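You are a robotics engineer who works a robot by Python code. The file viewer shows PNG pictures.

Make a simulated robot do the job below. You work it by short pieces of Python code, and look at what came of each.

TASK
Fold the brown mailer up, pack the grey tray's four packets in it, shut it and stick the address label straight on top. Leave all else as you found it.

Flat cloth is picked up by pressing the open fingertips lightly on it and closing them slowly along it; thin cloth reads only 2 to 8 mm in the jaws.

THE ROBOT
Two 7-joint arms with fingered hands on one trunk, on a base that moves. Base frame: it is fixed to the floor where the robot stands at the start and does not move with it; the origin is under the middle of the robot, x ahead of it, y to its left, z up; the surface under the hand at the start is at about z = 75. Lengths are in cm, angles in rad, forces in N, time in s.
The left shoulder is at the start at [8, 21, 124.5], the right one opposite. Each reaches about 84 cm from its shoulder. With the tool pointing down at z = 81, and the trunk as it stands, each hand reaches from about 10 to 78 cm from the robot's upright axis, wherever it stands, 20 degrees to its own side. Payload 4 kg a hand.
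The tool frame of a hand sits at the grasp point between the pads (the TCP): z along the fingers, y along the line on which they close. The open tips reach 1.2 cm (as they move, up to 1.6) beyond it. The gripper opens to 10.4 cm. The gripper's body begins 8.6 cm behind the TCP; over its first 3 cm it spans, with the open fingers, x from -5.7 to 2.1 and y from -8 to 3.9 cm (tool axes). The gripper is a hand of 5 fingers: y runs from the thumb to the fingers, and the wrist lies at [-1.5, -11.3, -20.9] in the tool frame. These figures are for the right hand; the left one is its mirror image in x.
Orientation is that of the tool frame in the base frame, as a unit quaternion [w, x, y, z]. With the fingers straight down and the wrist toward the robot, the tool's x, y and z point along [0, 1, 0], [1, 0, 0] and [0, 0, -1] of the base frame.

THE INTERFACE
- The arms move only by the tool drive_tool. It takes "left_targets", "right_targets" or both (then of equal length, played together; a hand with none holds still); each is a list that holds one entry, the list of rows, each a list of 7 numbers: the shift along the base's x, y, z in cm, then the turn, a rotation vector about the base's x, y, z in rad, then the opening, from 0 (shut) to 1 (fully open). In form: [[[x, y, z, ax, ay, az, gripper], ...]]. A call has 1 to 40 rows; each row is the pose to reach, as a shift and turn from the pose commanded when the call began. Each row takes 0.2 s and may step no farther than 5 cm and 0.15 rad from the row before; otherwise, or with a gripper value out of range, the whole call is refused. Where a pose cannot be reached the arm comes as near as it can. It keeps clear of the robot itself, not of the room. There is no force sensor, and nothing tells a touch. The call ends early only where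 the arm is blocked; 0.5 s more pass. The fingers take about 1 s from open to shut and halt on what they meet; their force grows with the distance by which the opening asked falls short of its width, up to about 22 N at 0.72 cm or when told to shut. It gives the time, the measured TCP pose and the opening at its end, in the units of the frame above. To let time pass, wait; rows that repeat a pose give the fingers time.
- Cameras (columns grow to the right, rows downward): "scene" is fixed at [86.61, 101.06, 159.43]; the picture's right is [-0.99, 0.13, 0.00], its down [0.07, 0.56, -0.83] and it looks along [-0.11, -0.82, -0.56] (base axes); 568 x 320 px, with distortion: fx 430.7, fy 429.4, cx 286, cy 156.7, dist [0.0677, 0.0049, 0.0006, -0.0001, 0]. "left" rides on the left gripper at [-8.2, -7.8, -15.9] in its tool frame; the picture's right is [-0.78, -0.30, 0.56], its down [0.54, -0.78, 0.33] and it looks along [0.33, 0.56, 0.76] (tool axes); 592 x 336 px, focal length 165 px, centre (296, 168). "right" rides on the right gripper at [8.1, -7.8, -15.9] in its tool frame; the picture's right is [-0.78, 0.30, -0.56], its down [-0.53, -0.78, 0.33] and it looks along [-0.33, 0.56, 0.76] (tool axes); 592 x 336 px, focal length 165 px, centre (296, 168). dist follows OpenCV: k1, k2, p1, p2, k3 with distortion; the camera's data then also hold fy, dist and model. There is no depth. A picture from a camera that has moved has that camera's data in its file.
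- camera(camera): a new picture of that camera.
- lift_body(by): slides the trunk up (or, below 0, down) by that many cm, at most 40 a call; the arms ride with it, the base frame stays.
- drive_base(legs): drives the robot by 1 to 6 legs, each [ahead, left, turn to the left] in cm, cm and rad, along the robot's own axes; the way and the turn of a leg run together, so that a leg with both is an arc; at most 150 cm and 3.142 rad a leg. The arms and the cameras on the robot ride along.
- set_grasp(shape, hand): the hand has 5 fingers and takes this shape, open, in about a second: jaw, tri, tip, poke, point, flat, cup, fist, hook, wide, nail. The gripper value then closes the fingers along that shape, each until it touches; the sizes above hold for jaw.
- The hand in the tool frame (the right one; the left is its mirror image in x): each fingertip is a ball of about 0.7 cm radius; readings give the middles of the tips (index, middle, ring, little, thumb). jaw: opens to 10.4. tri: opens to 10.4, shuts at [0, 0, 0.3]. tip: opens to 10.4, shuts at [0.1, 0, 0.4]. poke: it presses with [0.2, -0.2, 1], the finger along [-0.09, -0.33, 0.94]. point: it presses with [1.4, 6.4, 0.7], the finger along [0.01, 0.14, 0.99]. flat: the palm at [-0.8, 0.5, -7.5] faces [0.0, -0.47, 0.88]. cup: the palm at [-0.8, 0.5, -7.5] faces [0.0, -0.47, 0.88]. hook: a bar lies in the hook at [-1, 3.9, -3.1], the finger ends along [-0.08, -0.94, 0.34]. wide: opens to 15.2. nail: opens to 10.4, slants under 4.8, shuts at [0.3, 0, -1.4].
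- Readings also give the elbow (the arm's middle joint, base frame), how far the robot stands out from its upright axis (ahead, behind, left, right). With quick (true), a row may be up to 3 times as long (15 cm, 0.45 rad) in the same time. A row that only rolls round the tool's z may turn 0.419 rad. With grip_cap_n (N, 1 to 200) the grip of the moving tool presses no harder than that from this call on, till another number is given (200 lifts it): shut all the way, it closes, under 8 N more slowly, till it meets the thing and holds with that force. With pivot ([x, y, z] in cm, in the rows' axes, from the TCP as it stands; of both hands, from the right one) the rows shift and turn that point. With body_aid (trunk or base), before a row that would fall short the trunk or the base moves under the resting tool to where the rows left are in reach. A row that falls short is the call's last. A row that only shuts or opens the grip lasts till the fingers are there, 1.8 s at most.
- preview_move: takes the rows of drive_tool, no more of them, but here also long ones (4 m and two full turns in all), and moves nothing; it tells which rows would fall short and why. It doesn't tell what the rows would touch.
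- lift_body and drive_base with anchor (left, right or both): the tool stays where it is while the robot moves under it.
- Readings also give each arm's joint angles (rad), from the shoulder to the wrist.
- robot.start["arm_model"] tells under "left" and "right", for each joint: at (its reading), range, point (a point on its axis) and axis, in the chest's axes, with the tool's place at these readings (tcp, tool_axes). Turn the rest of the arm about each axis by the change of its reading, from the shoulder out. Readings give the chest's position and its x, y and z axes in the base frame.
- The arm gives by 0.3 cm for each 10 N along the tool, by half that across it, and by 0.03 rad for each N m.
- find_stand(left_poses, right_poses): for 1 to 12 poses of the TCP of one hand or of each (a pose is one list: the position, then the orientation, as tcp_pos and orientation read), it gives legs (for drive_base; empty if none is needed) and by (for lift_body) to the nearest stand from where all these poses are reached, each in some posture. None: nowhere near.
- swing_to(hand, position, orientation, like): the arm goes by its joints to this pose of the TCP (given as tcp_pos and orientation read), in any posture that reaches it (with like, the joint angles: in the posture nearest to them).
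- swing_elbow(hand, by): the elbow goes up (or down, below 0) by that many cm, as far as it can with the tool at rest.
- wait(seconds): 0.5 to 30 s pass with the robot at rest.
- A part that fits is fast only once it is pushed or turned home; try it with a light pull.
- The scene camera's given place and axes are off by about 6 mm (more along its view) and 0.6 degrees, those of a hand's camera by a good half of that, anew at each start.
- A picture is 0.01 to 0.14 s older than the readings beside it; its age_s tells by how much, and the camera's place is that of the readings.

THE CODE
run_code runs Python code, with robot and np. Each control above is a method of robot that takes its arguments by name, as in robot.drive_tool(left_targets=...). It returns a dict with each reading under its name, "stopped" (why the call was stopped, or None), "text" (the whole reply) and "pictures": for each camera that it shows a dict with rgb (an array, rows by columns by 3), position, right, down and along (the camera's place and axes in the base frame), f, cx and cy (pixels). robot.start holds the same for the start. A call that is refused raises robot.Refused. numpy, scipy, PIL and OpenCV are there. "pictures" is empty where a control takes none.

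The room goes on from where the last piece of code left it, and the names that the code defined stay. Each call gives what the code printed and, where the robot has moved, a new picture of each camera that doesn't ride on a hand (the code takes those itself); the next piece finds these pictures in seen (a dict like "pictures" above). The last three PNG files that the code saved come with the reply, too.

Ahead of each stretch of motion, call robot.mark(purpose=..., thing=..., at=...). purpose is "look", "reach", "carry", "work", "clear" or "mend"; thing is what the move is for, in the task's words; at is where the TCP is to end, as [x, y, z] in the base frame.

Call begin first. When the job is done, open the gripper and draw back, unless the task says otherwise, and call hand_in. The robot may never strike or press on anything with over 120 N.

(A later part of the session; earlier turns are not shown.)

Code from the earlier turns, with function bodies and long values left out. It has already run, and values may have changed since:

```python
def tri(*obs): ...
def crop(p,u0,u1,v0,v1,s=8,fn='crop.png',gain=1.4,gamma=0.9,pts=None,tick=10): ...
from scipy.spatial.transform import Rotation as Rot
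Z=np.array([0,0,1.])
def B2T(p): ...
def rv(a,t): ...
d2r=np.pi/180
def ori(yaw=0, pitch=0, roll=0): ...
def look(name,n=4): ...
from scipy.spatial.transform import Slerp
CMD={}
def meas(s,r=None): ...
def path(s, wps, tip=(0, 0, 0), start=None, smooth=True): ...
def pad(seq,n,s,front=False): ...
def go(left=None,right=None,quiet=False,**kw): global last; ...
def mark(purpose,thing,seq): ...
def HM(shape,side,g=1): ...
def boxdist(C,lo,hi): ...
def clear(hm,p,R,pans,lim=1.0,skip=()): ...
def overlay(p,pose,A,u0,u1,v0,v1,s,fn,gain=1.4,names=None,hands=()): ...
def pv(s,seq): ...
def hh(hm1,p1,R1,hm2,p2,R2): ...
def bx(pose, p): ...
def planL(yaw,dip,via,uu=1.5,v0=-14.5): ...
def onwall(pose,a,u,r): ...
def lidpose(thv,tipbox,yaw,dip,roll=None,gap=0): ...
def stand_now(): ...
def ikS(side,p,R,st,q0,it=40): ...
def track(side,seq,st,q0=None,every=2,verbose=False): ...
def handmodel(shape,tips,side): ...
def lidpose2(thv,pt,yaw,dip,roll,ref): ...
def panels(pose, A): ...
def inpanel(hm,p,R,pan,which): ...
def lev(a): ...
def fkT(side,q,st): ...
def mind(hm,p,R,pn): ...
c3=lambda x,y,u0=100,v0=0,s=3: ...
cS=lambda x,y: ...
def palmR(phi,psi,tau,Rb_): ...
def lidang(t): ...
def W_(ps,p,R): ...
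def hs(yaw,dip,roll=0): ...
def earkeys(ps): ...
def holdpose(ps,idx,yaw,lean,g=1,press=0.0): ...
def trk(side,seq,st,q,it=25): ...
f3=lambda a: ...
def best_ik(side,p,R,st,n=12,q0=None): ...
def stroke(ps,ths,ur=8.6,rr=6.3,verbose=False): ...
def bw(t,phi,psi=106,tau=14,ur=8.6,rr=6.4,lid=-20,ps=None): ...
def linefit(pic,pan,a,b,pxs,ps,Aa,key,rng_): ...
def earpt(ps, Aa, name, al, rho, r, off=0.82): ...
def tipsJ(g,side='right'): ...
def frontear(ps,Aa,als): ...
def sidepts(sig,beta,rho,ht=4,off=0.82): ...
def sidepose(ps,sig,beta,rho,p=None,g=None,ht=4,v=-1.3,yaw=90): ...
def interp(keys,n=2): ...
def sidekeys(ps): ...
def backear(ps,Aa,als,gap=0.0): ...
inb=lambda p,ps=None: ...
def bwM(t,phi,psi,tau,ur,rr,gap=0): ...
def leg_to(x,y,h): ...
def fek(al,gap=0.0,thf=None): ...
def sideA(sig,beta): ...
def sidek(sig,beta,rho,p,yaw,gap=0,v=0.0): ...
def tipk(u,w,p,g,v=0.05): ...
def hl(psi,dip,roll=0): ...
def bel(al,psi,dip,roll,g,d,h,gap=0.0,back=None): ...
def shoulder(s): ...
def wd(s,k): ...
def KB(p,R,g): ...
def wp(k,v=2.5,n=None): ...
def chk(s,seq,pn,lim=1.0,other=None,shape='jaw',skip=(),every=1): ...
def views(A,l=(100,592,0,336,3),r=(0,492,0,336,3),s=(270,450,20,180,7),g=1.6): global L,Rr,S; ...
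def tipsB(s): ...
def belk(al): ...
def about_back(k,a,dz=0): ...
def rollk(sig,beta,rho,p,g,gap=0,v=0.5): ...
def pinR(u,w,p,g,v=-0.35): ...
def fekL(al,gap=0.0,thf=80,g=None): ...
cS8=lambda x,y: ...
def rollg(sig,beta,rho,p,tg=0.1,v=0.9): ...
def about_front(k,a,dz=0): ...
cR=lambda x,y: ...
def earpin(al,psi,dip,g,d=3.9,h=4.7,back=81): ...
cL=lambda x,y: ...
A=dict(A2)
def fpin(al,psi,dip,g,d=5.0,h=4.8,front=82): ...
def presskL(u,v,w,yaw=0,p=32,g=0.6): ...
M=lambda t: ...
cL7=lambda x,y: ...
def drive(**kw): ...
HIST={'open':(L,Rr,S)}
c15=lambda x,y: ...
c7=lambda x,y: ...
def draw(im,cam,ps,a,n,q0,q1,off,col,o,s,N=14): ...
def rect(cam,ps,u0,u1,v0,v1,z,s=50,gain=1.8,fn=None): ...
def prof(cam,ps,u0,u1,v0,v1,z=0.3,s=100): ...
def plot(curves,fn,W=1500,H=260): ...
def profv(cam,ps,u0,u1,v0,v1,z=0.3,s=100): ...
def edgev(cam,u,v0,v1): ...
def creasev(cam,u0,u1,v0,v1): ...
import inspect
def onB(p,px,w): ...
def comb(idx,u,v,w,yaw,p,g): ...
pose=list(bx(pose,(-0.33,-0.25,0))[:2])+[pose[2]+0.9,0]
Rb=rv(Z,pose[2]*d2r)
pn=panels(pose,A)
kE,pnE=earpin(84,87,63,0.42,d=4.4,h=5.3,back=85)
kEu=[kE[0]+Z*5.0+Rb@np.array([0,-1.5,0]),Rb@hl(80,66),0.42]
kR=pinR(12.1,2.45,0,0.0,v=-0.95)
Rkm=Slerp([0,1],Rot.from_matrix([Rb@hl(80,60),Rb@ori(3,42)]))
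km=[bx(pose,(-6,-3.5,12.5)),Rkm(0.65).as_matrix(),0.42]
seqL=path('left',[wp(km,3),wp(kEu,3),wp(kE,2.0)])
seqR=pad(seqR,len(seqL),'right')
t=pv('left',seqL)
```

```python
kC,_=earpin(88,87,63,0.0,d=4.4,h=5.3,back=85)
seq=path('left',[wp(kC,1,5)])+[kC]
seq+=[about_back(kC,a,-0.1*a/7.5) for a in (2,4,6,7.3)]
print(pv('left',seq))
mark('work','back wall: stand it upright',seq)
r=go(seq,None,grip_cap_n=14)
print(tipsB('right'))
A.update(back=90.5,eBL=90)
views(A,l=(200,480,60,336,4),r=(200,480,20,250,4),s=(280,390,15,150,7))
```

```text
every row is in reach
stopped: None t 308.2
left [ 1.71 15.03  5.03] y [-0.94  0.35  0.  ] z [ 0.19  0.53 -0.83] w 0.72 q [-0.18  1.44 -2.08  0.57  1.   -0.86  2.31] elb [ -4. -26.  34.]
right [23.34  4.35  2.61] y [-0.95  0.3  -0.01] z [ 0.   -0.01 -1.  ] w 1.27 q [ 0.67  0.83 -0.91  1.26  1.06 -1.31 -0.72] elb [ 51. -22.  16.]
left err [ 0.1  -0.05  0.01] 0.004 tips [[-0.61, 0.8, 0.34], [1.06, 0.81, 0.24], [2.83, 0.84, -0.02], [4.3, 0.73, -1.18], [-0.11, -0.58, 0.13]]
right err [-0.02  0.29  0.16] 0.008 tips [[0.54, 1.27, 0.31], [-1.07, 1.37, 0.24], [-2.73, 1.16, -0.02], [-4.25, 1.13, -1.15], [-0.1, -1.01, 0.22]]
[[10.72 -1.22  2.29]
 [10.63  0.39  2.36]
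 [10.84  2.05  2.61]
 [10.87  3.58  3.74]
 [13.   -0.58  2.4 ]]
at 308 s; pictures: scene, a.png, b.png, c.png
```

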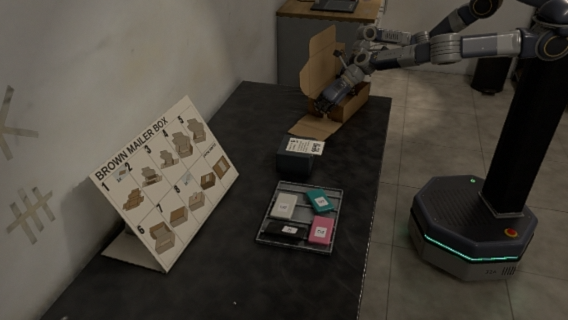

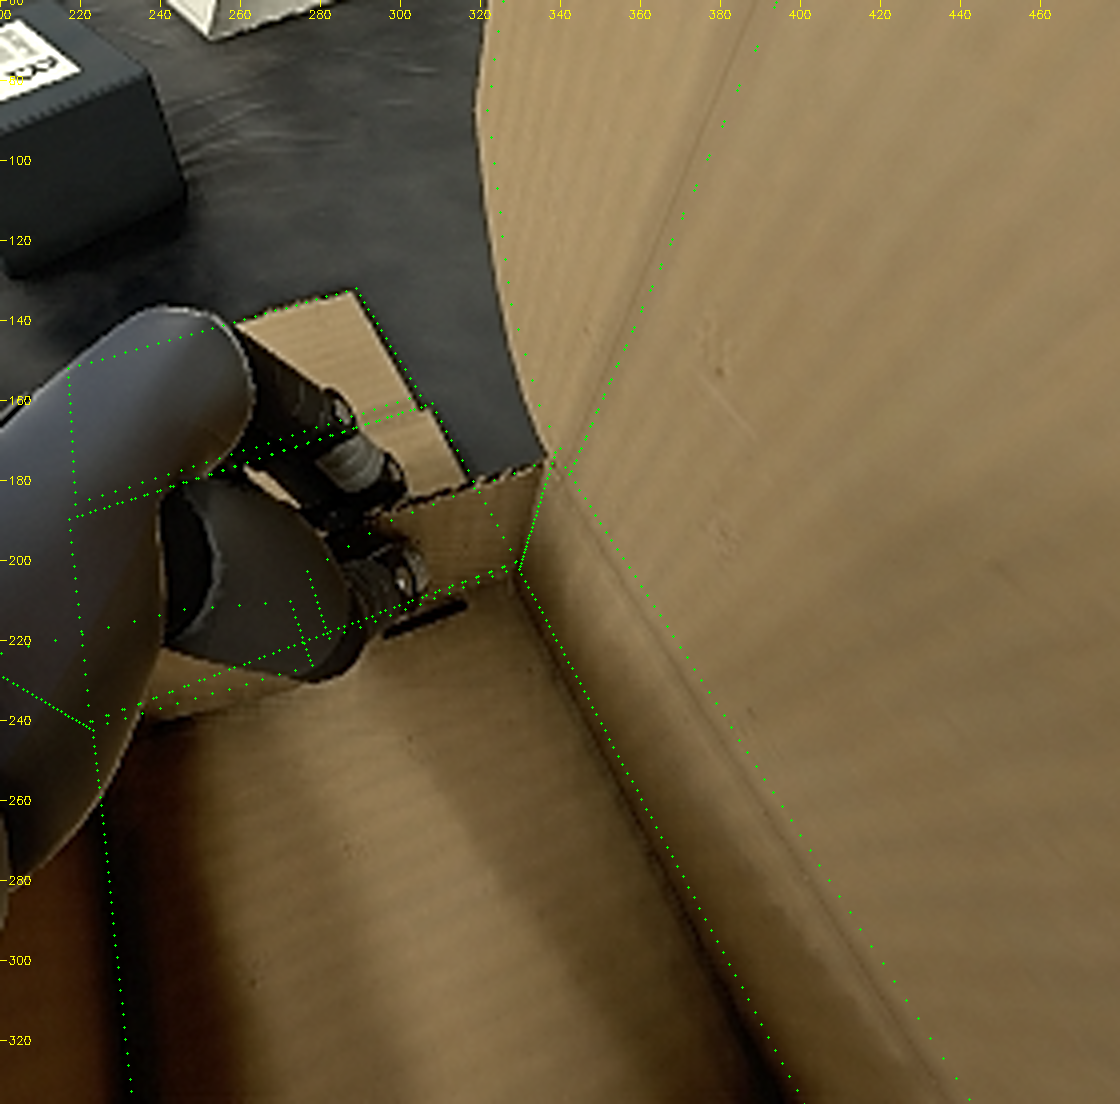

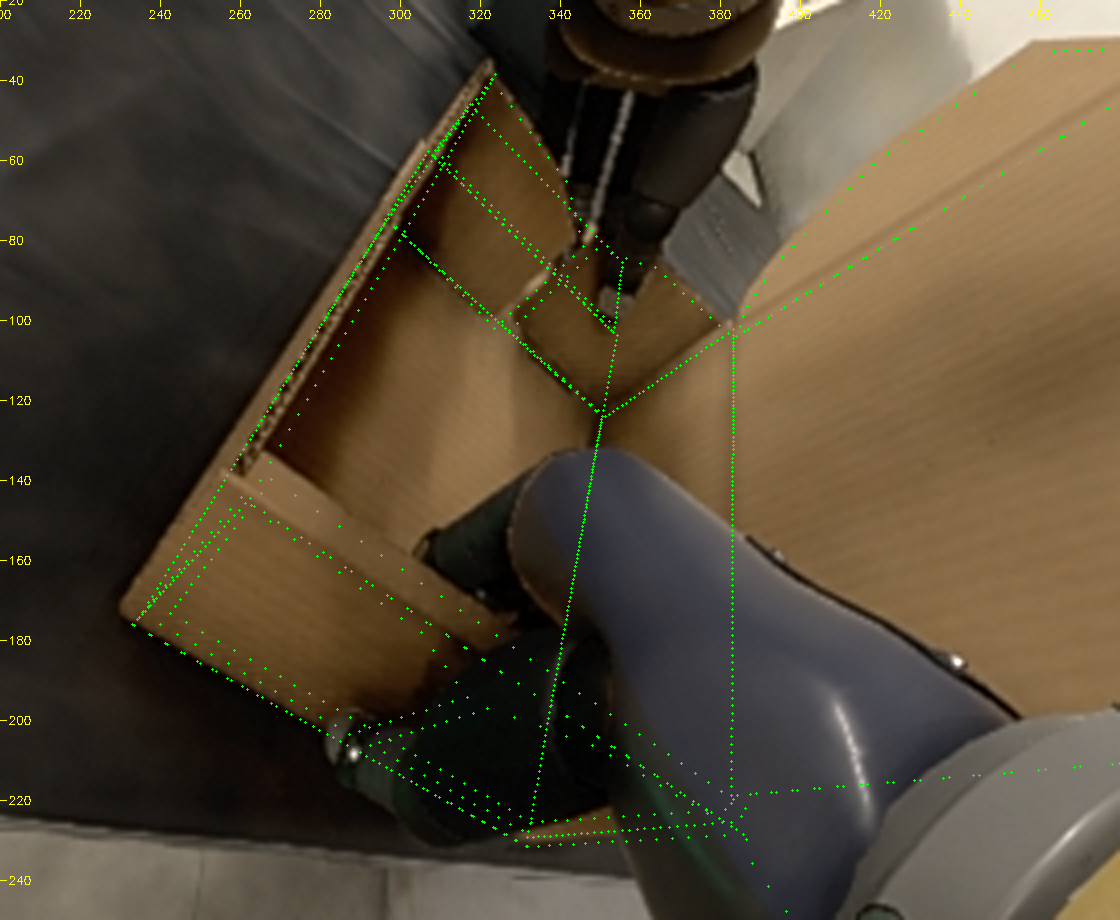

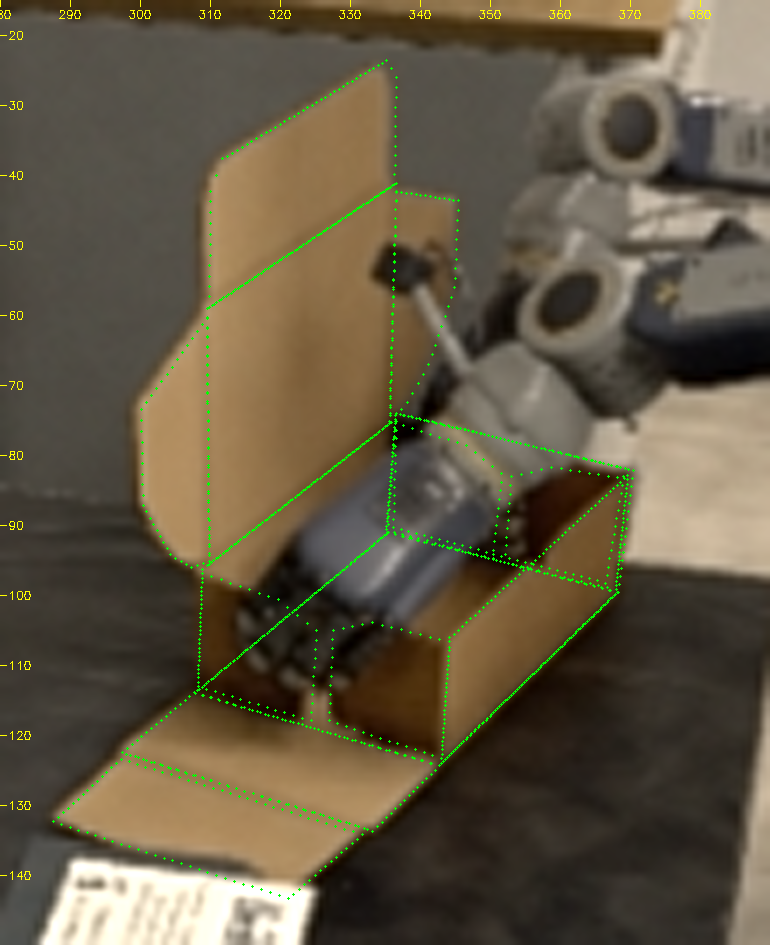

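```python
kR=[CMD['right'][0]-Z*0.35,CMD['right'][1],0.0]
seqR=path('right',[wp(kR,0.15)])
mark('work','right inner wall: press it out against the ears',seqR)
r=go(None,seqR,grip_cap_n=10)
print(tipsB('right'))
Rr=look('right');crop(Rr,220,340,110,220,9,'b.png',2.0)
```

```text
stopped: None t 308.9
left [ 1.75 15.01  5.04] y [-0.94  0.35  0.  ] z [ 0.19  0.52 -0.83] w 0.72 q [-0.18  1.44 -2.08  0.57  1.   -0.86  2.31] elb [ -4. -26.  34.]
right [23.3   4.21  2.45] y [-0.95  0.3  -0.  ] z [ 0. -0. -1.] w 1.09 q [ 0.67  0.83 -0.91  1.26  1.06 -1.3  -0.72] elb [ 51. -22.  15.]
left err [ 0.14 -0.08  0.02] 0.008 tips [[-0.61, 0.8, 0.34], [1.06, 0.81, 0.24], [2.83, 0.84, -0.02], [4.3, 0.73, -1.18], [-0.11, -0.58, 0.13]]
right err [-0.07  0.15  0.35] 0.006 tips [[0.65, 1.14, 0.28], [-1.11, 1.15, 0.27], [-2.73, 1.16, -0.02], [-4.25, 1.13, -1.15], [-0.08, -0.91, 0.19]]
[[10.85 -1.47  2.17]
 [10.85  0.29  2.17]
 [10.84  1.91  2.46]
 [10.87  3.44  3.58]
 [12.9  -0.75  2.26]]
at 309 s; pictures: scene, b.png
```

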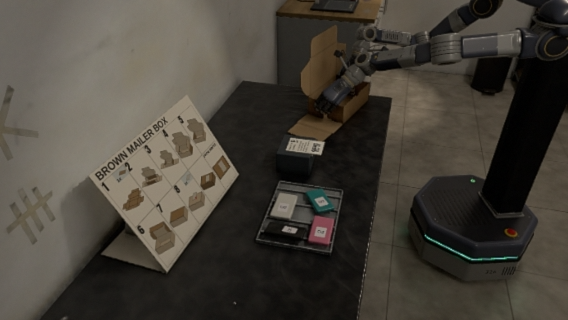

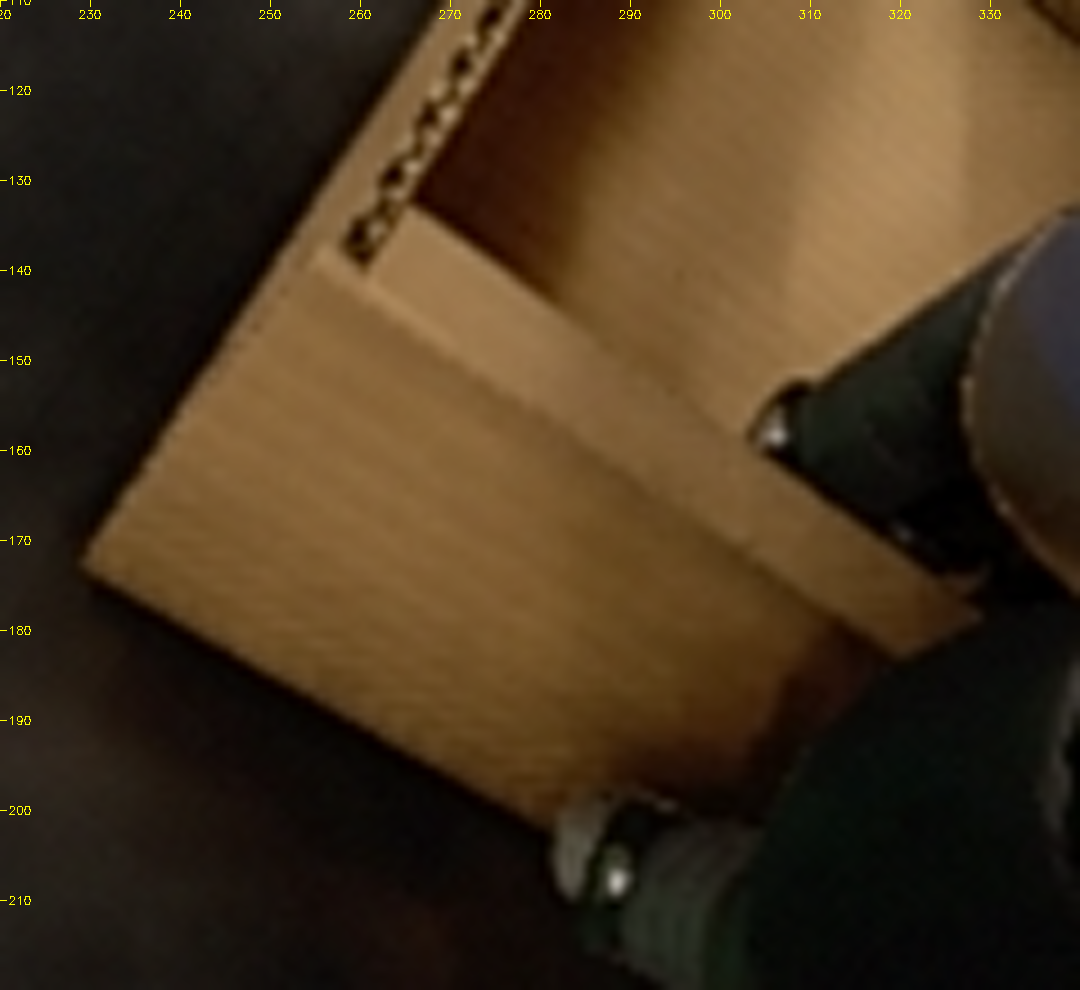

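```python
GC=0.42;PP=35
hR=(HM('jaw','right',0.09),*meas('right'))
pn=panels(pose,A)
kH=comb(0,11.4,-6.0,9.9,3,PP,GC);kP=comb(0,11.4,-6.0,8.6,3,PP,GC)
hm=HM('jaw','left',GC);print(clear(hm,kP[0],kP[1],pn,1.2),hh(hm,kP[0],kP[1],*hR))
k0=CMD['left'];ko=[k0[0],k0[1],0.36]
ku=[k0[0]+Z*6.5+Rb@np.array([0.0,-2.0,0]),Rb@hl(80,60),0.42]
Rs=Slerp([0,1],Rot.from_matrix([ku[1],kH[1]]))
km=[bx(pose,(0,-6,13.5)),Rs(0.55).as_matrix(),GC]
kh2=[kH[0]+Rb@np.array([-2.5,-1.0,3.2]),Rs(0.92).as_matrix(),GC]
seqL=path('left',[wp(ko,1,3),wp(ku,2.6),wp(km,3),wp(kh2,3),wp(kH,1.8)])
chk('left',seqL,pn,1.2,hR)
t=pv('left',seqL);print(t)
if t.startswith('every'):
    mark('reach','right strip',seqL)
    r=go(seqL,None,grip_cap_n=200)
    print(tipsB('left'));print(tipsB('right'))
    L=look('left');Rr=look('right');S=look('scene')
    crop(L,265,360,150,250,11,'a.png',2.0);crop(Rr,220,320,100,190,12,'b.png',2.0);overlay(S,pose,A,280,390,15,125,8,'c.png',1.8)
```

```text
['front-middle 0.9', 'eFR-index 0.5', 'sR-index 0.1', 'tR-index -0.5', 'iR-index -0.5'] middle/palm 2.1
0 [-12.    3.1   5. ] wd 56.6 ['eBL-thumb 0.4'] wrist/palm 11.7
1 [-12.    3.1   5. ] wd 56.6 ['eBL-thumb 1.0'] wrist/palm 11.7
2 [-12.    3.1   5. ] wd 56.6 [] wrist/palm 11.7
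3 [-12.    2.8   6.5] wd 55.9 [] wrist/palm 13.2
4 [-12.1   1.9   9.9] wd 54.5 [] wrist/palm 15.9
5 [-11.9   0.9  11.6] wd 53.1 [] thumb/middle 15.8
6 [-10.9  -0.1  12.2] wd 50.9 [] thumb/middle 15.0
7 [-9.  -1.4 12.7] wd 48.4 [] thumb/middle 13.5
8 [-6.6 -2.7 13.1] wd 45.8 [] thumb/index 11.8
9 [-4.  -4.  13.3] wd 43.4 [] thumb/index 10.0
10 [-1.5 -5.3 13.5] wd 41.3 [] thumb/palm 8.6
11 [ 0.7 -6.4 13.5] wd 39.5 [] thumb/palm 7.9
12 [ 3.1 -7.7 13.2] wd 37.7 [] index/palm 7.0
13 [ 5.5 -8.9 12.8] wd 36.3 [] index/palm 5.5
14 [ 7.5 -9.6 12.1] wd 35.7 [] index/palm 4.6
15 [ 8.9 -9.4 11.4] wd 36.1 [] index/palm 3.7
16 [10.1 -9.  10.1] wd 36.9 [] index/palm 2.9
17 [10.9 -8.6  8.5] wd 38.0 ['tR-index 0.8', 'iR-index 0.8'] middle/palm 2.3
every row is in reach
stopped: None t 314.2
left [20.03 -2.99  8.62] y [0.2  0.8  0.57] z [ 0.14  0.55 -0.82] w 4.39 q [ 0.05  1.57 -2.23  1.64 -0.13 -0.95  2.16] elb [-10. -28.  37.]
right [23.27  4.21  2.44] y [-0.95  0.3  -0.  ] z [ 0.   -0.01 -1.  ] w 0.93 q [ 0.67  0.83 -0.91  1.26  1.06 -1.31 -0.72] elb [ 51. -22.  15.]
left err [ 0.05 -0.1   0.08] 0.006 tips [[-0.6, 2.9, 0.4], [1.08, 2.91, 0.38], [2.72, 2.91, 0.14], [4.31, 3.07, -1.2], [-0.05, -2.99, 0.25]]
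right err [-0.1   0.15  0.34] 0.007 tips [[0.55, 1.08, 0.37], [-1.11, 1.15, 0.27], [-2.79, 1.03, -0.02], [-4.16, 1.03, -1.19], [0.16, -0.87, 0.17]]
[[ 11.48  -6.03   9.94]
 [  9.8   -6.12   9.97]
 [  8.17  -6.34  10.17]
 [  6.62  -7.06  11.36]
 [ 11.18 -10.98   6.71]]
[[10.88 -1.38  2.07]
 [10.82  0.28  2.16]
 [10.94  1.96  2.44]
 [10.94  3.34  3.61]
 [12.83 -1.    2.27]]
at 314 s; pictures: scene, a.png, b.png, c.png
```

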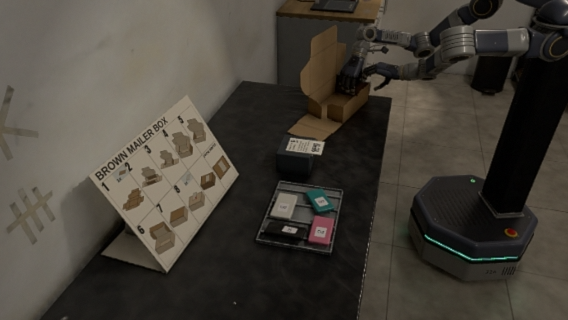

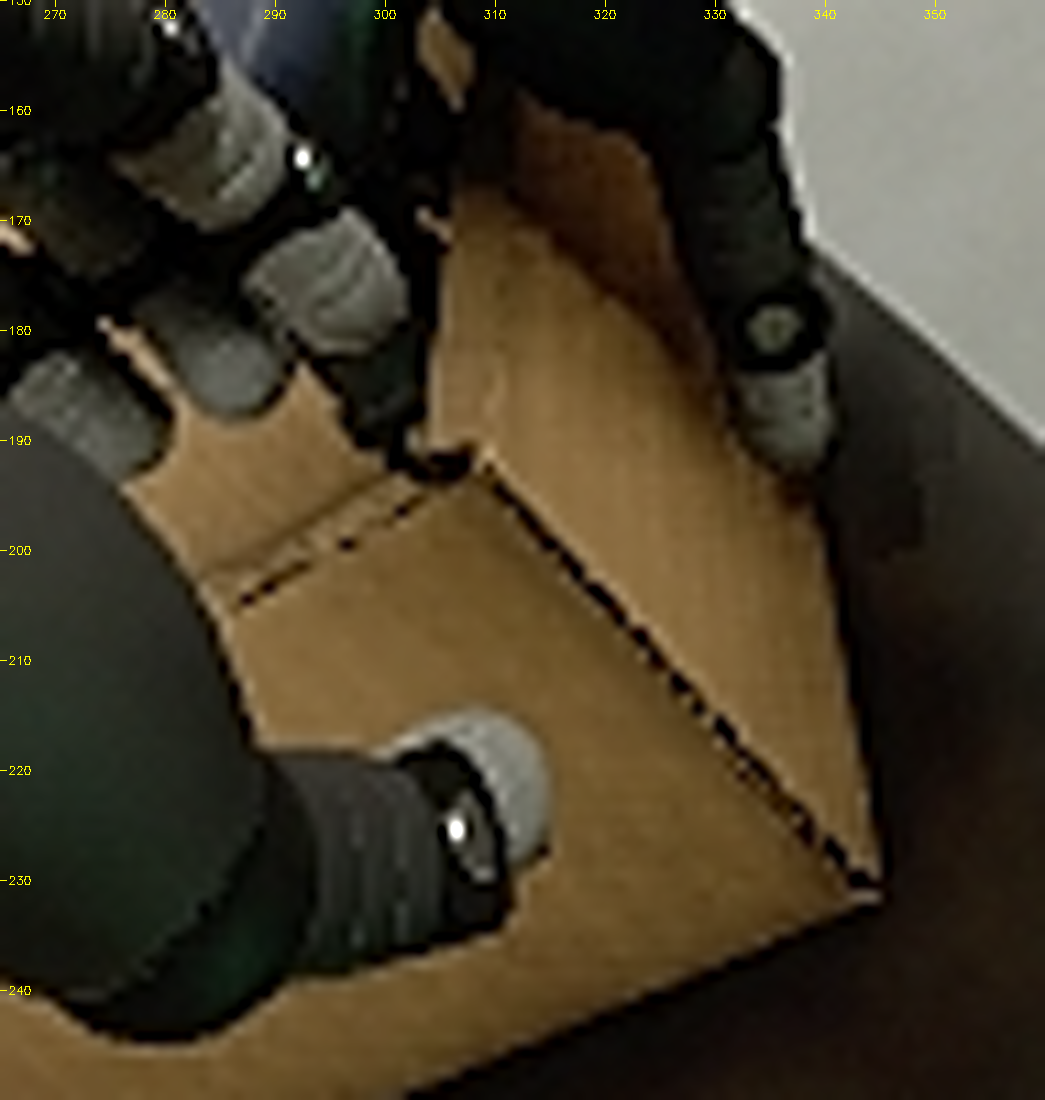

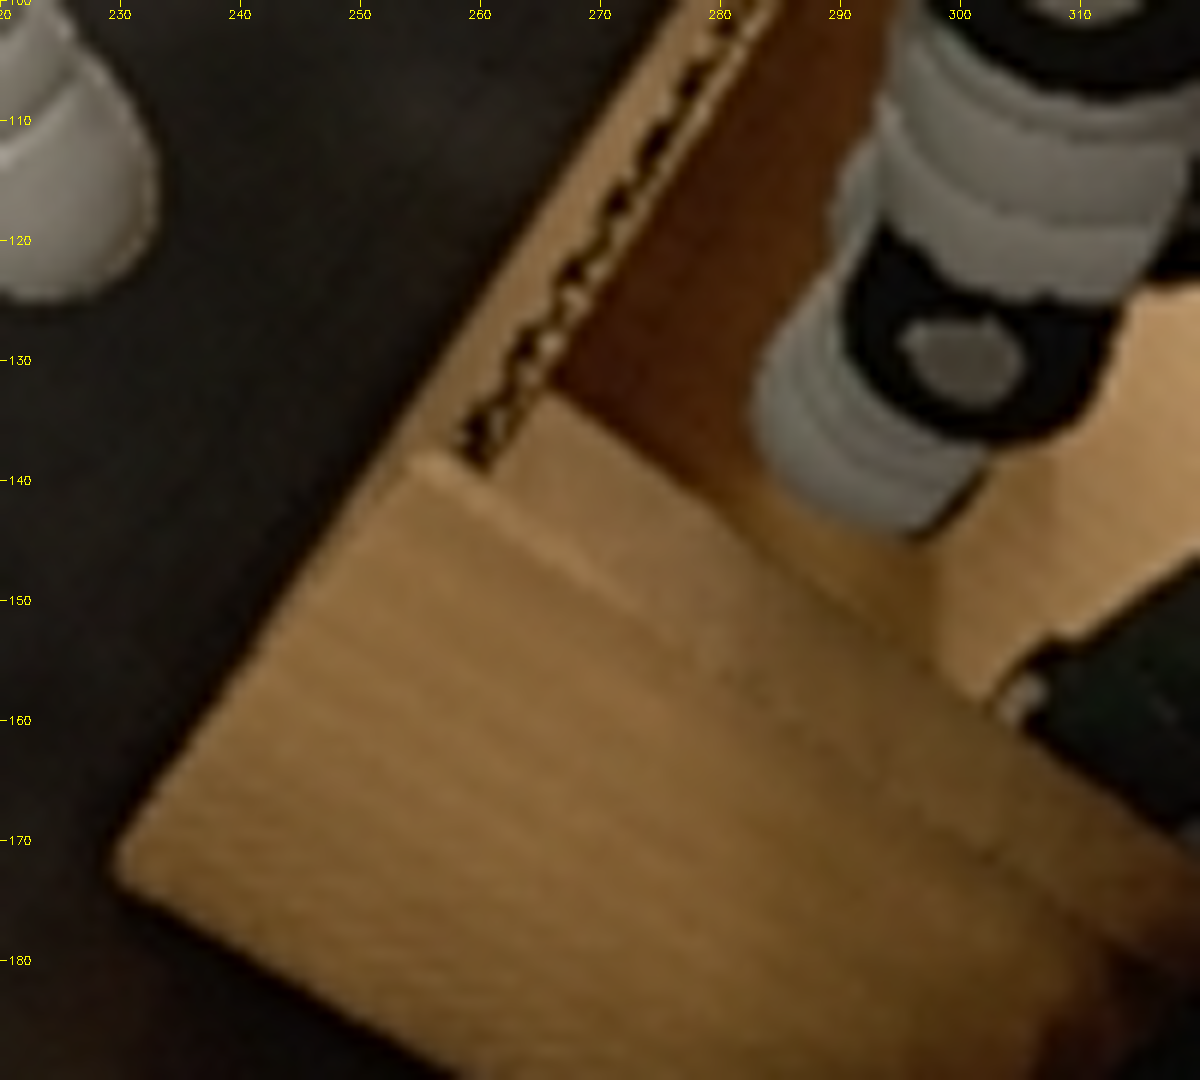

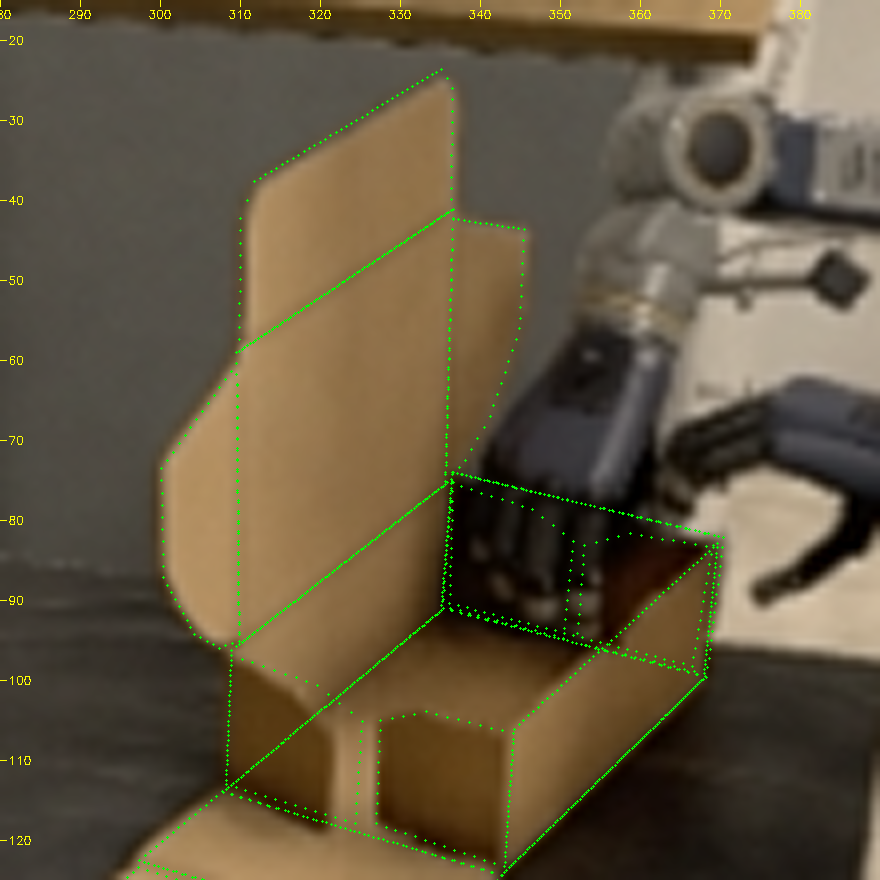

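```python
for nm,a,b in (('ridge',(304,191),(265.8,131.7)),('strip outer',(308.3,191.3),(260.5,139.5)),('side top',(309.5,192.7),(254.3,138.5)),('bottom',(345.5,231.5),(229,172.5))):
    X,e=tri((L,*a),(Rr,*b));print(nm,inb(B2T(X)).round(2),e)
k3=comb(0,11.25,-6.0,7.3,3,PP,GC)
seqL=path('left',[wp(comb(0,11.38,-6.0,9.2,3,PP,GC),0.5),wp(k3,0.4)])
mark('work','right inner wall: press its top down',seqL)
r=go(seqL,None)
print(tipsB('left'));print(tipsB('right'))
L=look('left');Rr=look('right');S=look('scene')
crop(L,265,360,150,250,11,'a.png',2.0);crop(Rr,220,320,100,190,12,'b.png',2.0);overlay(S,pose,A,280,390,15,125,8,'c.png',1.8)
```

```text
ridge [11.56 -7.92  8.76] [array([-0.3, -0. ]), array([-0.3,  0.5])]
strip outer [12.02 -7.92  8.38] [array([0.4, 0. ]), array([ 0.3, -0.6])]
side top [12.22 -8.32  8.36] [array([0.6, 0. ]), array([ 0.5, -0.8])]
bottom [12.28 -8.3   0.81] [array([ 0.4, -0. ]), array([ 0.2, -0.4])]
stopped: None t 316.1
left [19.84 -2.97  7.18] y [0.2  0.78 0.59] z [ 0.15  0.58 -0.8 ] w 4.65 q [ 0.09  1.44 -2.2   1.6  -0.26 -0.95  2.13] elb [-11. -29.  34.]
right [23.45  4.14  2.33] y [-0.95  0.3  -0.01] z [ 0. -0. -1.] w 0.98 q [ 0.66  0.82 -0.91  1.24  1.06 -1.29 -0.73] elb [ 51. -22.  16.]
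left err [ 0.   -0.12  1.24] 0.027 tips [[-0.67, 3.27, 0.41], [1.08, 2.91, 0.38], [2.72, 2.91, 0.14], [4.31, 3.07, -1.2], [-0.05, -2.99, 0.25]]
right err [0.08 0.09 0.23] 0.007 tips [[0.55, 1.08, 0.37], [-1.11, 1.15, 0.27], [-2.79, 1.11, 0.09], [-4.35, 1.02, -1.23], [-0.04, -0.91, 0.26]]
[[ 11.33  -5.81   8.8 ]
 [  9.6   -6.21   8.6 ]
 [  7.97  -6.44   8.79]
 [  6.41  -7.19   9.95]
 [ 11.   -10.96   5.2 ]]
[[11.07 -1.39  1.96]
 [11.01  0.27  2.05]
 [11.05  1.95  2.23]
 [11.14  3.51  3.54]
 [13.06 -0.81  2.07]]
at 317 s; pictures: scene, a.png, b.png, c.png
```

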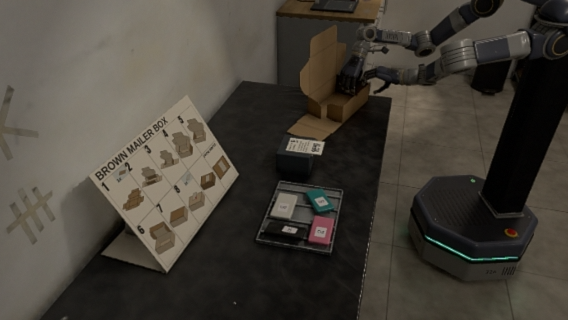

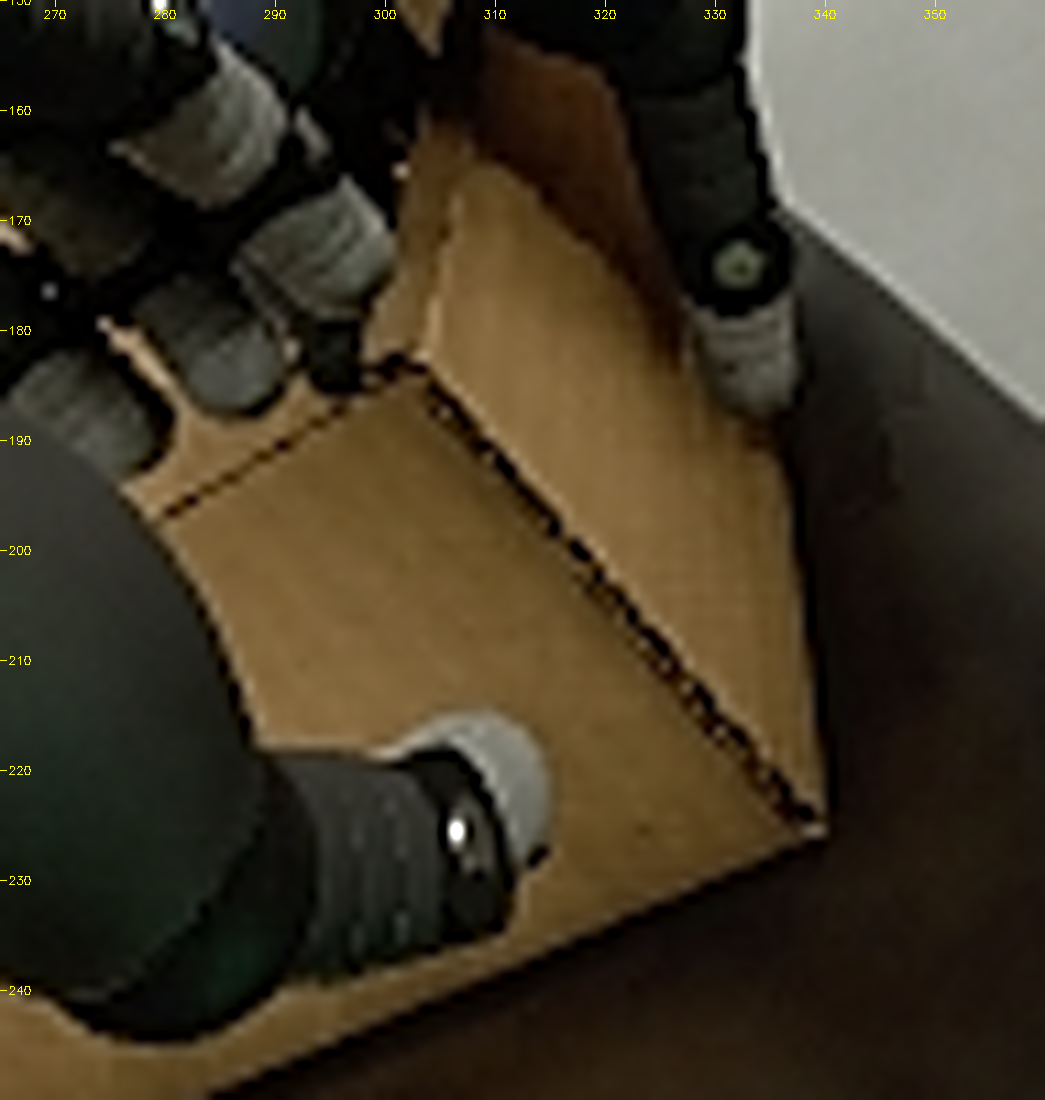

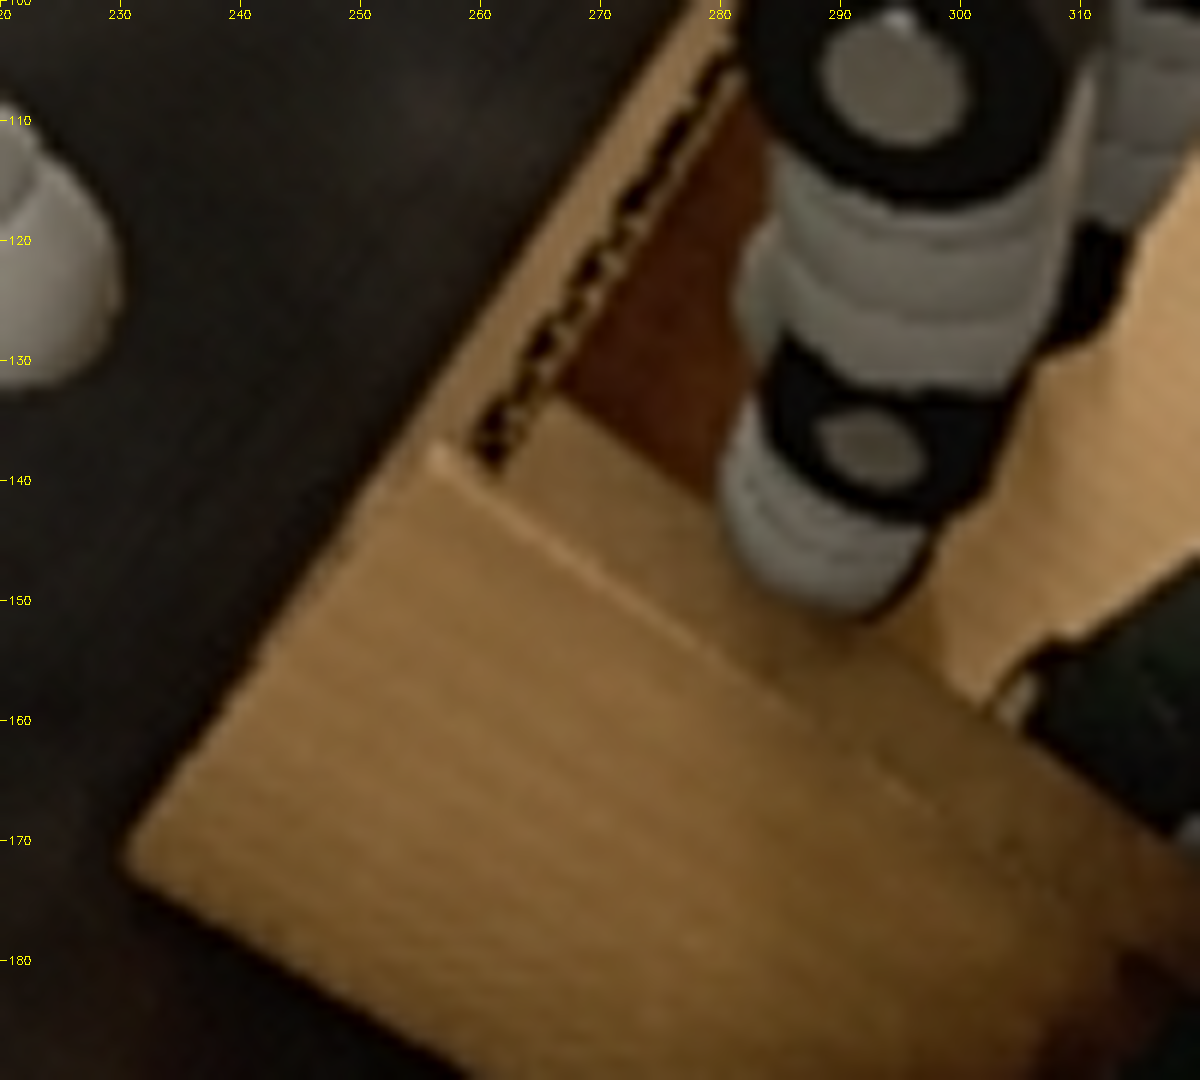

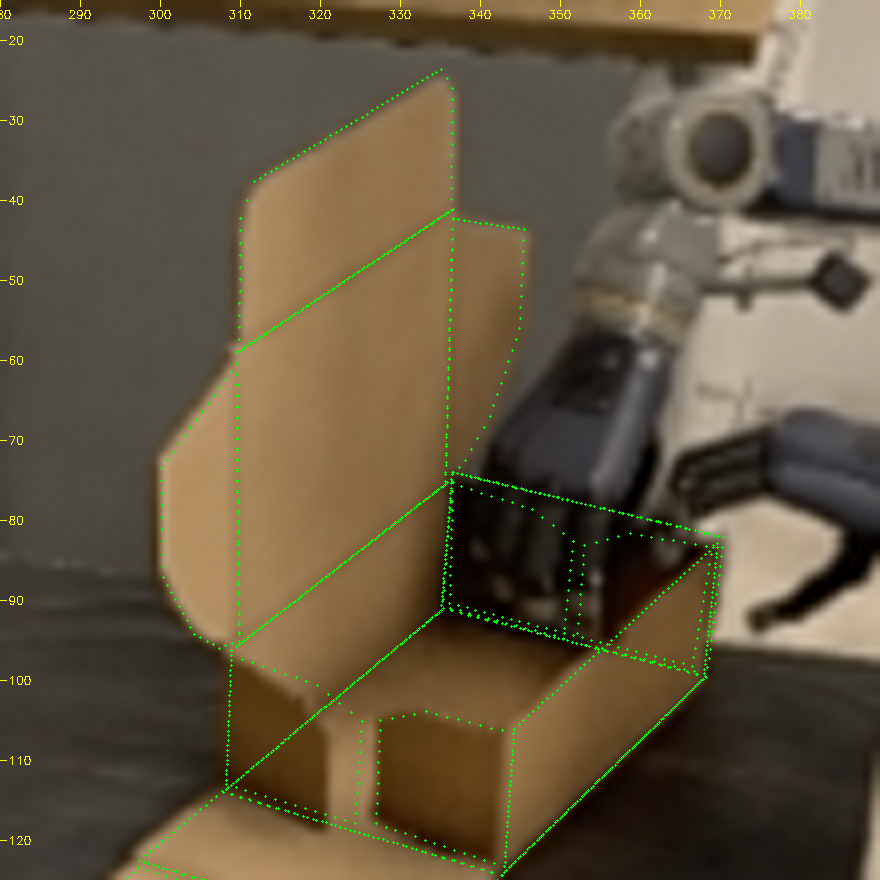

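```python
crop(L,288,312,172,196,40,'a.png',1.8)
k4=comb(0,11.3,-6.1,6.75,3,PP,GC)
seqL=path('left',[wp(k4,0.25)])
mark('work','right inner wall: press its top down',seqL)
r=go(seqL,None)
print(tipsB('left')[0])
L=look('left');crop(L,288,312,172,196,40,'b.png',1.8)
seqR=[CMD['right']]*3
mark('work','right inner wall: press it out against the ears',seqR)
r=go(None,seqR,grip_cap_n=200)
print(tipsB('left')[0]);print(tipsB('right'))
L=look('left');crop(L,288,312,172,196,40,'c.png',1.8)
```

```text
stopped: None t 317.7
left [19.91 -2.88  7.05] y [0.19 0.77 0.61] z [ 0.16  0.59 -0.79] w 4.62 q [ 0.09  1.42 -2.2   1.59 -0.29 -0.96  2.14] elb [-11. -29.  34.]
right [23.45  4.12  2.33] y [-0.95  0.3  -0.01] z [ 0.   -0.01 -1.  ] w 0.96 q [ 0.66  0.83 -0.91  1.24  1.06 -1.29 -0.73] elb [ 51. -22.  16.]
left err [0.05 0.08 1.66] 0.044 tips [[-0.63, 3.3, 0.32], [1.08, 2.91, 0.38], [2.72, 2.91, 0.14], [4.31, 3.07, -1.2], [-0.05, -2.99, 0.25]]
right err [0.08 0.06 0.23] 0.008 tips [[0.55, 1.08, 0.37], [-1.11, 1.15, 0.27], [-2.76, 1.11, 0.02], [-4.3, 0.98, -1.28], [-0.04, -0.91, 0.26]]
[11.33 -5.76  8.81]
stopped: None t 318.8
left [19.82 -2.66  7.26] y [0.19 0.77 0.61] z [ 0.15  0.59 -0.79] w 4.47 q [ 0.09  1.42 -2.19  1.59 -0.29 -0.96  2.14] elb [-11. -29.  34.]
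right [23.47  4.15  2.31] y [-0.95  0.3  -0.01] z [ 0.   -0.01 -1.  ] w 0.87 q [ 0.66  0.83 -0.91  1.24  1.06 -1.29 -0.74] elb [ 51. -22.  16.]
left err [-0.04  0.3   1.87] 0.048 tips [[-0.61, 3.1, 0.37], [1.08, 2.91, 0.38], [2.72, 2.91, 0.14], [4.31, 3.07, -1.2], [-0.05, -2.99, 0.25]]
right err [0.1  0.09 0.21] 0.01 tips [[0.7, 1.02, 0.3], [-1.25, 1.09, 0.14], [-2.8, 1.04, -0.06], [-4.3, 0.98, -1.28], [-0.01, -0.81, 0.23]]
[11.15 -5.71  8.87]
[[11.15 -1.53  2.01]
 [11.08  0.42  2.16]
 [11.14  1.97  2.35]
 [11.2   3.48  3.56]
 [12.98 -0.83  2.09]]
at 319 s; pictures: scene, a.png, b.png, c.png
```

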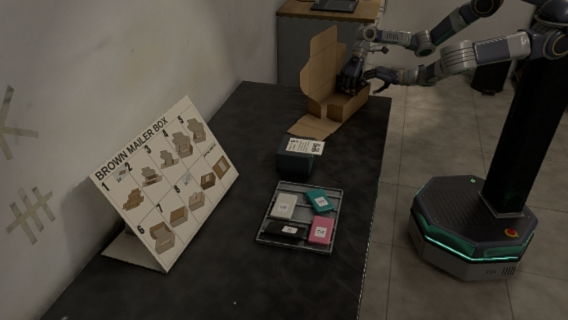

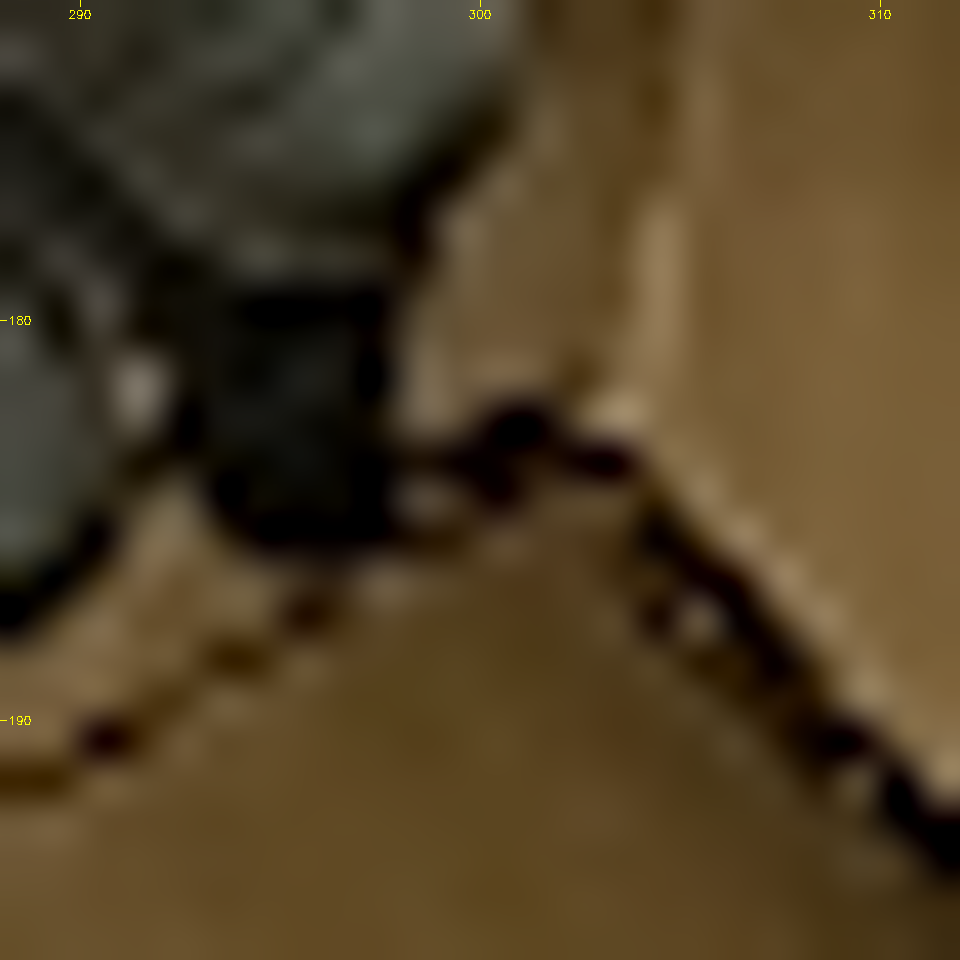

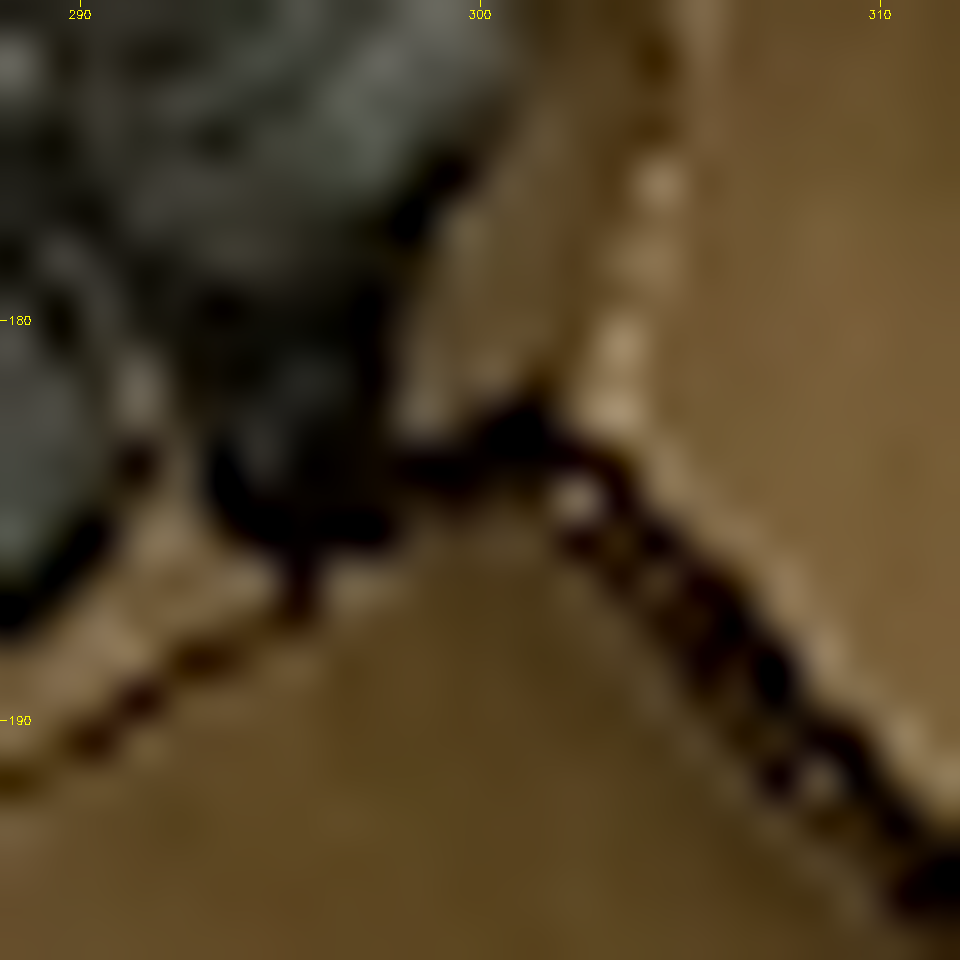

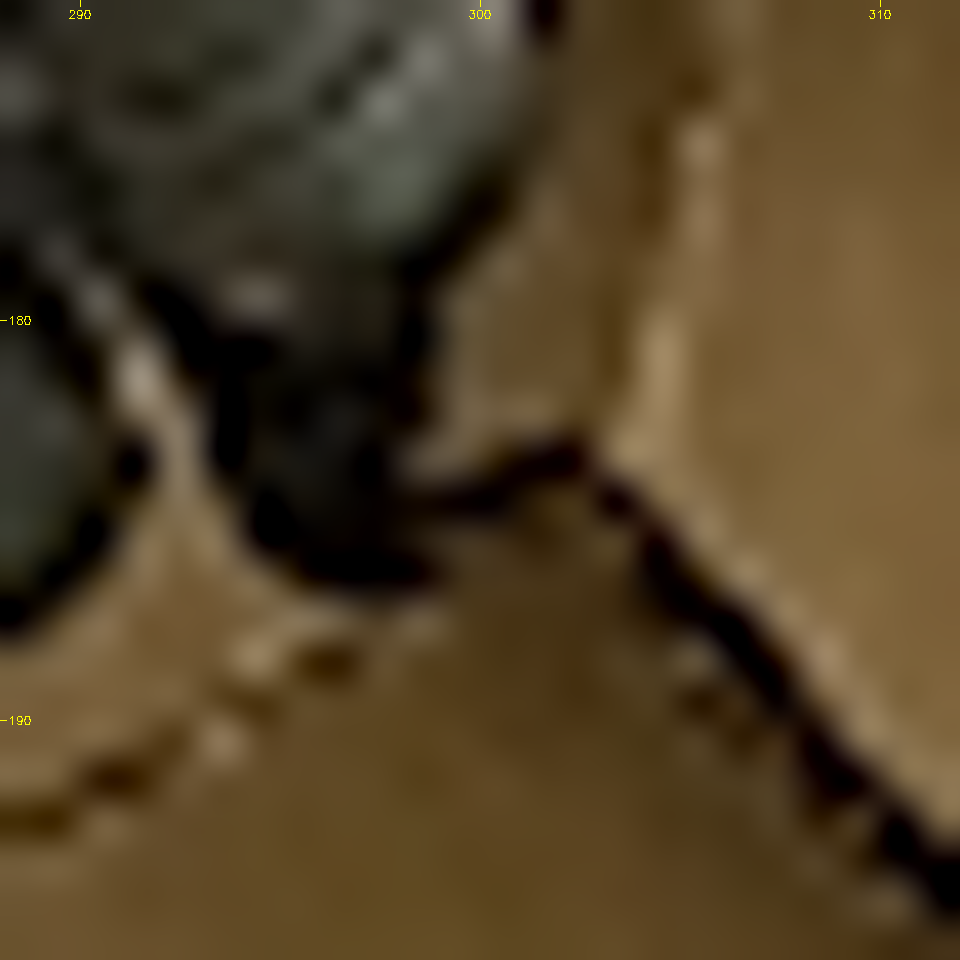

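```python
print(type(HIST),len(HIST));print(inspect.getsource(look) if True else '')
Rr=look('right')
fr=np.mean([look('right')['rgb'].astype(float) for i in range(8)],0)
Ra=dict(Rr);Ra['rgb']=fr
crop(Ra,248,282,115,149,32,'a.png',2.0)
fl=np.mean([look('left')['rgb'].astype(float) for i in range(8)],0)
La=dict(L);La['rgb']=fl
crop(La,284,318,168,202,32,'b.png',2.0)
```

```text
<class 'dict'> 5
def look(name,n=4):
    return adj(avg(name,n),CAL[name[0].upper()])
at 319 s; pictures: a.png, b.png
```

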